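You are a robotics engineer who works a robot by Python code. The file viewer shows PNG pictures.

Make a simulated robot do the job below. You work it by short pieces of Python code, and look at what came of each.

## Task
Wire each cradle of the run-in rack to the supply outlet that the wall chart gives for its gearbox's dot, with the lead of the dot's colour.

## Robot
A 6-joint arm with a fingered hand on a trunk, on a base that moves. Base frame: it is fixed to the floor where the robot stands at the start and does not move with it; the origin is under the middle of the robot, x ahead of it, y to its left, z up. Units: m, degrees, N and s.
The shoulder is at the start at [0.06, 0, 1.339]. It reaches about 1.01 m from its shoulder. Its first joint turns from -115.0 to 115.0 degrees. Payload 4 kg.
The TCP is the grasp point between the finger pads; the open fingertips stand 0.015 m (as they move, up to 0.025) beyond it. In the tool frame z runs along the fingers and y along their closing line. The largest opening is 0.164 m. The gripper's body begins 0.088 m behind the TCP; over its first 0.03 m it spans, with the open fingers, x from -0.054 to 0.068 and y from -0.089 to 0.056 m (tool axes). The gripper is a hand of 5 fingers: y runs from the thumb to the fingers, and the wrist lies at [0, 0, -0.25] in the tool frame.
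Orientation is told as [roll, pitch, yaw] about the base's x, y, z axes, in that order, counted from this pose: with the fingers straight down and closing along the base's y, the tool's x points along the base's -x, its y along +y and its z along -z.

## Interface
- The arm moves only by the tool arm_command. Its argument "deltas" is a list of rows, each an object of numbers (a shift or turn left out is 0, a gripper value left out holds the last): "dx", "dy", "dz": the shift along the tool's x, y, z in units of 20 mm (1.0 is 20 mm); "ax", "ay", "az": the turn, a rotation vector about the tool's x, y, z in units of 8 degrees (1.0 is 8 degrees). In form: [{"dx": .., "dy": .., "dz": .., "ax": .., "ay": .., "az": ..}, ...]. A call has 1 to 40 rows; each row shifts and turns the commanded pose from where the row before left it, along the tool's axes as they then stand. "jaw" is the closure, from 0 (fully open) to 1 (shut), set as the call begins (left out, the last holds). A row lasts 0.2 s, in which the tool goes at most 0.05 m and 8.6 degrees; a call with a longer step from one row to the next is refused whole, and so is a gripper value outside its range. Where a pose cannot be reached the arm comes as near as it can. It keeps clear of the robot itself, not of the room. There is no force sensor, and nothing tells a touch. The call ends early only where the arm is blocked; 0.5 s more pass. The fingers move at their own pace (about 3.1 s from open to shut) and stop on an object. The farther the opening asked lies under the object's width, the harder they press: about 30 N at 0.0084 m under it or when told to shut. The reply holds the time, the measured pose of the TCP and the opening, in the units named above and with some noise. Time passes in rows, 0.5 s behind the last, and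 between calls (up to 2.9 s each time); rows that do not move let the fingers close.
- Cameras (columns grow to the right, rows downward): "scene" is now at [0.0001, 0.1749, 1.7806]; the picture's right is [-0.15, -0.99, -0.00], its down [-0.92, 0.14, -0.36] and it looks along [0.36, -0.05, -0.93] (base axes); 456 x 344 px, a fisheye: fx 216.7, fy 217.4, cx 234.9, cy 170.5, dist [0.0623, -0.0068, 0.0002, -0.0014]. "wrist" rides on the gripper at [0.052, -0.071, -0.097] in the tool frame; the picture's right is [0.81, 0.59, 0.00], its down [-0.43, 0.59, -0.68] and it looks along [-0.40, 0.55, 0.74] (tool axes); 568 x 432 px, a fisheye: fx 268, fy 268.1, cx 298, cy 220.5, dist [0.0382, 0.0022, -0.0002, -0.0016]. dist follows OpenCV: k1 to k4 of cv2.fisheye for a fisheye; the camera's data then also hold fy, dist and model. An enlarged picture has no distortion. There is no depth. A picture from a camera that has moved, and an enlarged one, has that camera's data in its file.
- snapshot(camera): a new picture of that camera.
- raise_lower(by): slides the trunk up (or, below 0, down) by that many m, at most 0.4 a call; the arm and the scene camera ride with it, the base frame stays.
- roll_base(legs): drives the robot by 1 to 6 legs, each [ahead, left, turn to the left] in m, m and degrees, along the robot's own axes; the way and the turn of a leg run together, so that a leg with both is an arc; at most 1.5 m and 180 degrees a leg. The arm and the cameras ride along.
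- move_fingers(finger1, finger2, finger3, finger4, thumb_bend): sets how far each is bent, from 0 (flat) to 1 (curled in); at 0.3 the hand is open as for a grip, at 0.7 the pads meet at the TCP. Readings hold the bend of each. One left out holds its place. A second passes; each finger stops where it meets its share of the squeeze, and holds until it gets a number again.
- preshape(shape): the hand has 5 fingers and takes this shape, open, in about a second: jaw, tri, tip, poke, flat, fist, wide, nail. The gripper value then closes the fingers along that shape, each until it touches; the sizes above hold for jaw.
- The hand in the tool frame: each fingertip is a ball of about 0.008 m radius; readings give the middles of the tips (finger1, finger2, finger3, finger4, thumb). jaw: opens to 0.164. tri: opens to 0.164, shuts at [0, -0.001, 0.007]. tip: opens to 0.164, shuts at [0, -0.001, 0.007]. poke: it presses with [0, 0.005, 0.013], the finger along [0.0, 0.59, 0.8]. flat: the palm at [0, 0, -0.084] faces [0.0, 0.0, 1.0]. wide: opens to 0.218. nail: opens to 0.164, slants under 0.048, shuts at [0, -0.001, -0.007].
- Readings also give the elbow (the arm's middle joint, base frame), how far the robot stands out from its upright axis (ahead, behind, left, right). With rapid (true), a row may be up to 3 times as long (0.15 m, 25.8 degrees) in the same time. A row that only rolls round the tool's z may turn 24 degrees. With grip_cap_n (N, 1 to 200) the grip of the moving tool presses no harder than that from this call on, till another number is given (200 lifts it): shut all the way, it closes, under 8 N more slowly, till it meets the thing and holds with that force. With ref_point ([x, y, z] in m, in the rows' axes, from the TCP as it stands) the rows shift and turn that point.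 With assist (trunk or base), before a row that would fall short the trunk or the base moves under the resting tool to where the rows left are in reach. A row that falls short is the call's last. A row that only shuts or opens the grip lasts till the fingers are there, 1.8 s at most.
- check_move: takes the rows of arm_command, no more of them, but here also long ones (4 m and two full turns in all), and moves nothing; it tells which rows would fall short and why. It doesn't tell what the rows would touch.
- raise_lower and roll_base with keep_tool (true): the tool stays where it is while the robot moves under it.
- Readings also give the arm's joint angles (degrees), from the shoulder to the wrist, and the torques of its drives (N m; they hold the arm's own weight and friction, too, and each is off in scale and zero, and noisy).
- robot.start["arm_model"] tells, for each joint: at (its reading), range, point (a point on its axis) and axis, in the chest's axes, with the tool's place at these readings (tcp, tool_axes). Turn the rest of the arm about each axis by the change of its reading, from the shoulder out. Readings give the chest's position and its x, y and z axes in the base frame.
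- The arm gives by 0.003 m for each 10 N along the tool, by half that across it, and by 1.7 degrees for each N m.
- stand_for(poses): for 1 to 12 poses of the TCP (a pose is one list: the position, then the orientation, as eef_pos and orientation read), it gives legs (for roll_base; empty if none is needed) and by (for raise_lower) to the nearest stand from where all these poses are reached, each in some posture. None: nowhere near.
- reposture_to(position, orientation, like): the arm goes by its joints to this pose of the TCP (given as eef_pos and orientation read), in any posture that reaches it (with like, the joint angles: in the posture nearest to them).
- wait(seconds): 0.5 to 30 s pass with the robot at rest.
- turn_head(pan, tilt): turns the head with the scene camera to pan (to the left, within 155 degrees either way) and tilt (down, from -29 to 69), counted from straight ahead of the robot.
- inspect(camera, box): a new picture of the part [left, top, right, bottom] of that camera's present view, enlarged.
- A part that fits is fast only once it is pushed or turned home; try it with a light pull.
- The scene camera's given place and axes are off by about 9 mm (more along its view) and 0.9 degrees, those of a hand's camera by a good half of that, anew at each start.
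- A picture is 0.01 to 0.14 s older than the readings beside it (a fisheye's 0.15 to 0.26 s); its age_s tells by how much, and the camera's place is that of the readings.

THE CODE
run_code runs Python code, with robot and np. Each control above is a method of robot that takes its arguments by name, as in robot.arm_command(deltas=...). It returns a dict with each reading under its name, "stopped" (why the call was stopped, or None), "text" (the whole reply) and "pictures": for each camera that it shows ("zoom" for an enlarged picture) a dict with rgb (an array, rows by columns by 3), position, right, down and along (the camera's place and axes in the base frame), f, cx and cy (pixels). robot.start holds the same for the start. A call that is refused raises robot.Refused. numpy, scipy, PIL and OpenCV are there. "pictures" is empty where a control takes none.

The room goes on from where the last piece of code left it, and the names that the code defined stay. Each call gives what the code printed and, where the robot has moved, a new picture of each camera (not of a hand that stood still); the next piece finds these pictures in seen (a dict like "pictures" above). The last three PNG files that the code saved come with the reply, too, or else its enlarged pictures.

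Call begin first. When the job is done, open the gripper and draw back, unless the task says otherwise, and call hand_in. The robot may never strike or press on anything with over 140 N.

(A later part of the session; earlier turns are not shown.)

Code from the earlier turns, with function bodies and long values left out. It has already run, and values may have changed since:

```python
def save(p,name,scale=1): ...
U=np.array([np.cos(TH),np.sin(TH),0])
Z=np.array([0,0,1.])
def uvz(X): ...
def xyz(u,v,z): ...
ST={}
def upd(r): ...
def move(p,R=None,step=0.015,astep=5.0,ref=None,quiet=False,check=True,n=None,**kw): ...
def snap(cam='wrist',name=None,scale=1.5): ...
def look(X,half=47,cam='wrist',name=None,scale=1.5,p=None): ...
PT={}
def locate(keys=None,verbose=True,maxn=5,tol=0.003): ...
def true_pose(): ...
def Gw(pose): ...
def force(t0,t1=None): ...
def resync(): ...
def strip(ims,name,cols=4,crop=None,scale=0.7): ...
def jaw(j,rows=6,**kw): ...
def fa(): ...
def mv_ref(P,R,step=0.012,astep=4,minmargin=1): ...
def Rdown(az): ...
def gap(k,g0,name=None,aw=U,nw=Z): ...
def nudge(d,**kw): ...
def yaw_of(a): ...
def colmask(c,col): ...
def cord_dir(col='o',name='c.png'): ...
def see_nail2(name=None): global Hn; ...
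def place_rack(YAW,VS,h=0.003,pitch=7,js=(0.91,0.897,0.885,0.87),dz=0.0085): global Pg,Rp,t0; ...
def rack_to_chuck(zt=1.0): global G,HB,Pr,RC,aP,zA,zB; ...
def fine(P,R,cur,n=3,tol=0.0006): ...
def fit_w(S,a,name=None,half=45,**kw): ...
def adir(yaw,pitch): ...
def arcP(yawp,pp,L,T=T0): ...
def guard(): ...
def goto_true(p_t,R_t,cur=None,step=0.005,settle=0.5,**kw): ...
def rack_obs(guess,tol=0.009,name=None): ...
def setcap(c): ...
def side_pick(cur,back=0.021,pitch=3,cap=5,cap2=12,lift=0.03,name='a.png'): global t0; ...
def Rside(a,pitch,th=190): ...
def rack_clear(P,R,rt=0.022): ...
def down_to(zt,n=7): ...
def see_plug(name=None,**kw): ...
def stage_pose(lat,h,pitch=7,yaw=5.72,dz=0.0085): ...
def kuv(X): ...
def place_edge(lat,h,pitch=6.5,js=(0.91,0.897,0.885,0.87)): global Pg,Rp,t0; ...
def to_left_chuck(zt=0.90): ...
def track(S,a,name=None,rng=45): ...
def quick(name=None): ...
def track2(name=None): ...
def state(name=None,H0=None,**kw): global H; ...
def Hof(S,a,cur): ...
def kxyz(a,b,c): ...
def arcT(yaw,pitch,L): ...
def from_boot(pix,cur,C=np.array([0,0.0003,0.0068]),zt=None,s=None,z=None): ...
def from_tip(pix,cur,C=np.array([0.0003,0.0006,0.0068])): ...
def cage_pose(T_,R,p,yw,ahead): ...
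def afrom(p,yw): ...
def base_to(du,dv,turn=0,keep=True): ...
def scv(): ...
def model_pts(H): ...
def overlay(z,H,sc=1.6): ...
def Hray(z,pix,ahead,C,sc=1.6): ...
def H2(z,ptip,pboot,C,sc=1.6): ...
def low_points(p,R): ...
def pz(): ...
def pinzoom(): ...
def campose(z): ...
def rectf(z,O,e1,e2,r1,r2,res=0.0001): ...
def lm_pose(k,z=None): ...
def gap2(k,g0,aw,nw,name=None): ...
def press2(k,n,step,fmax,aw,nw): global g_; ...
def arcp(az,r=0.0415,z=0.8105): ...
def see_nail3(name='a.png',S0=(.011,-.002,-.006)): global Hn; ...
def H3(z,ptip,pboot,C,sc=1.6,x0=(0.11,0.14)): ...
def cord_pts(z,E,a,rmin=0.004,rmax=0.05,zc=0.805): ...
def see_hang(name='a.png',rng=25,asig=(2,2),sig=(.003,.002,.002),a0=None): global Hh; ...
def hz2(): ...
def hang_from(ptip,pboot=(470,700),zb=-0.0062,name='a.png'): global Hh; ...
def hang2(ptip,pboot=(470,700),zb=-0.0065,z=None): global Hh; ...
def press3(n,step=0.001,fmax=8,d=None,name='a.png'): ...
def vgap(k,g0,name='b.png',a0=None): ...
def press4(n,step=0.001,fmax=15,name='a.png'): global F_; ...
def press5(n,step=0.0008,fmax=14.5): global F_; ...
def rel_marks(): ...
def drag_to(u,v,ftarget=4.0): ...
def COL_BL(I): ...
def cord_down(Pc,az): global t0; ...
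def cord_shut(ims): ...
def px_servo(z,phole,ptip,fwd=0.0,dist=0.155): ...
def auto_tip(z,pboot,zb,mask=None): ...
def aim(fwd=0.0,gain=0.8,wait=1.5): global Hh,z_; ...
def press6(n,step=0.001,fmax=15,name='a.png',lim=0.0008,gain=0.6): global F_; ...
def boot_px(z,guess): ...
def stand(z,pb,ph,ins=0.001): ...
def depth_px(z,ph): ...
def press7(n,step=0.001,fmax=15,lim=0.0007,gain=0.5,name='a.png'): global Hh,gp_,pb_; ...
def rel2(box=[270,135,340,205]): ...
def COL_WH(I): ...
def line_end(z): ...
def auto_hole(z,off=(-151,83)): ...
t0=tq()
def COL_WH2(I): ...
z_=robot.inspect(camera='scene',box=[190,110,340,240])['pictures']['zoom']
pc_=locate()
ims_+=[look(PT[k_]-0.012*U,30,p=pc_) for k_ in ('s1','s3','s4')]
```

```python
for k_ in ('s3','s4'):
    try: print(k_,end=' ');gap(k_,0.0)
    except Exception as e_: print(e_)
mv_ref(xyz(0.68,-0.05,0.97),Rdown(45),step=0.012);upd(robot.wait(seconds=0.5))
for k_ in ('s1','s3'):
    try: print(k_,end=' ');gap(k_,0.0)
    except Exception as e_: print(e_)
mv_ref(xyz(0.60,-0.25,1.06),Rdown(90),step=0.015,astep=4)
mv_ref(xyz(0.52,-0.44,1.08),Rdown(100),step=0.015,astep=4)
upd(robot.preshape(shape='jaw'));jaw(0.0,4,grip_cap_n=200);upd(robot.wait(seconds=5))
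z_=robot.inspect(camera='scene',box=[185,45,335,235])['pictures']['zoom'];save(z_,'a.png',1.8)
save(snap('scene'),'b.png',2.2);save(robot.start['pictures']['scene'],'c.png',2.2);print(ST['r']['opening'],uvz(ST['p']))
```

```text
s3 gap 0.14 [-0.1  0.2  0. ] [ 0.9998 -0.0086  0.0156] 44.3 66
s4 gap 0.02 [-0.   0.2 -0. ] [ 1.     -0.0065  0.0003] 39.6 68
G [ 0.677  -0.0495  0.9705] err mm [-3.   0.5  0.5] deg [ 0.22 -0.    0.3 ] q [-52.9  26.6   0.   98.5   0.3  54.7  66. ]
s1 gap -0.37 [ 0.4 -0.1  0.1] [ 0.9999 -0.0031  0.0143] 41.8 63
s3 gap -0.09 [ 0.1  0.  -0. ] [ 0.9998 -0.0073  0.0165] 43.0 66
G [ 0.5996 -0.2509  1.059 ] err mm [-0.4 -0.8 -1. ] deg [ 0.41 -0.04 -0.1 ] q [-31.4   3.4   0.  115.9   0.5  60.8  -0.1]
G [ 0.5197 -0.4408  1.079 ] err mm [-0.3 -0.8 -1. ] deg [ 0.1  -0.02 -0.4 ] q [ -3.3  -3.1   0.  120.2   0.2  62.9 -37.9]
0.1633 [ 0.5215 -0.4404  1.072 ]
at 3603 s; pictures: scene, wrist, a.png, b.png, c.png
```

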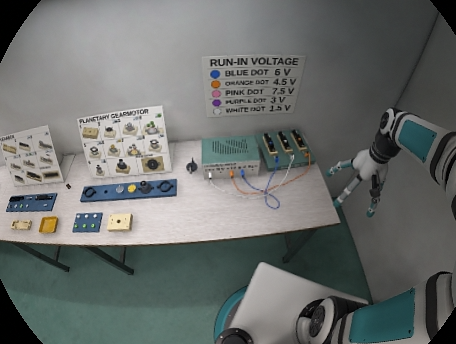

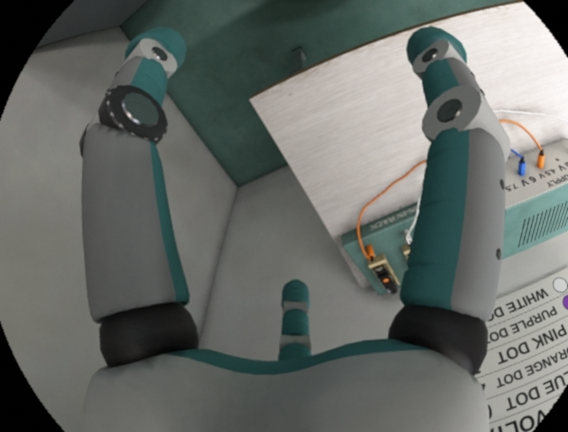

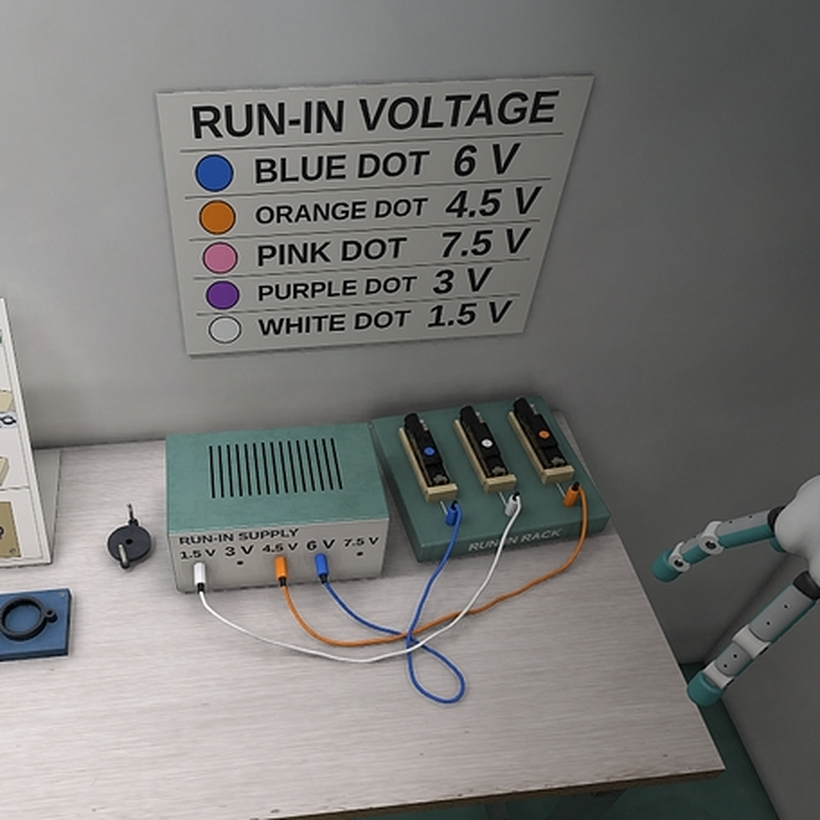

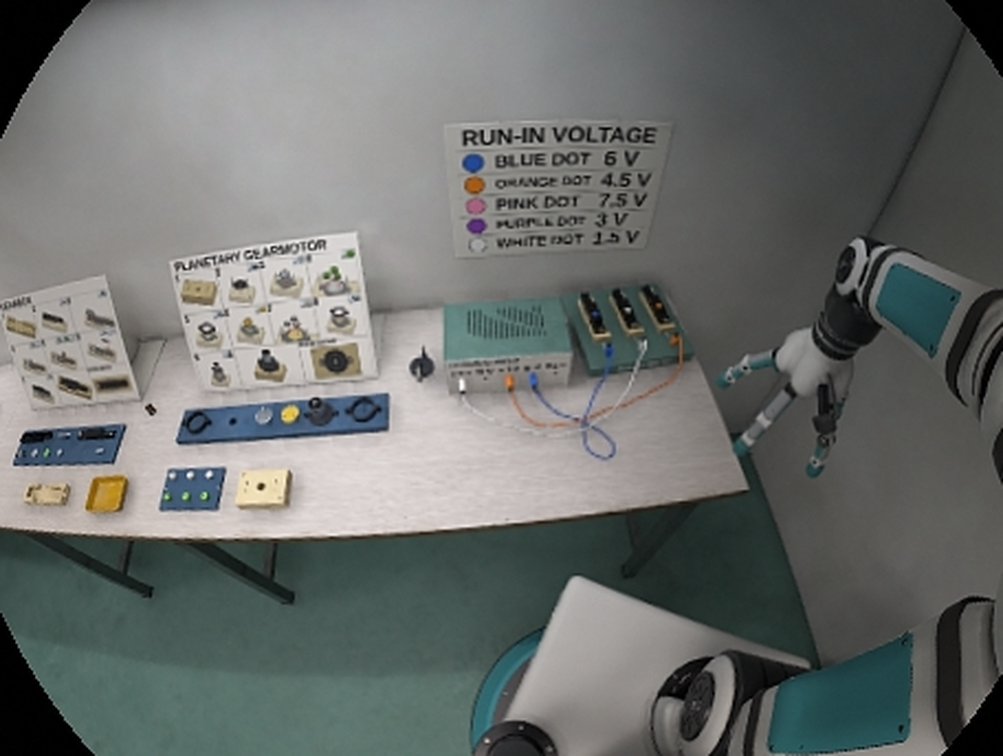

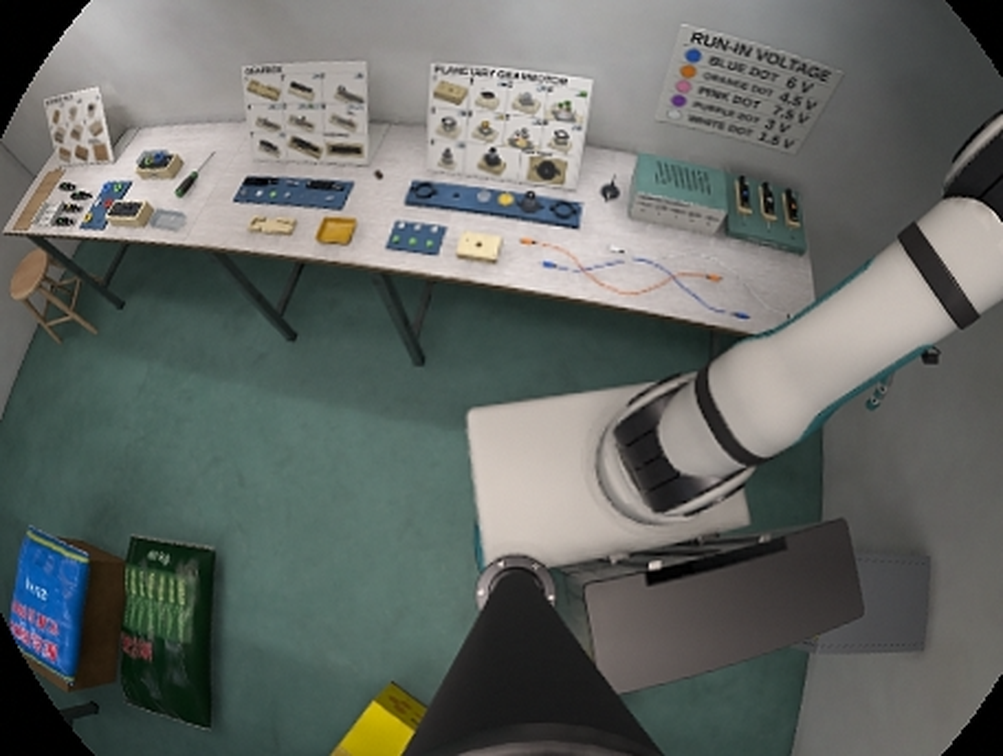

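Request:
hand_in()

```text
Handed in.
```

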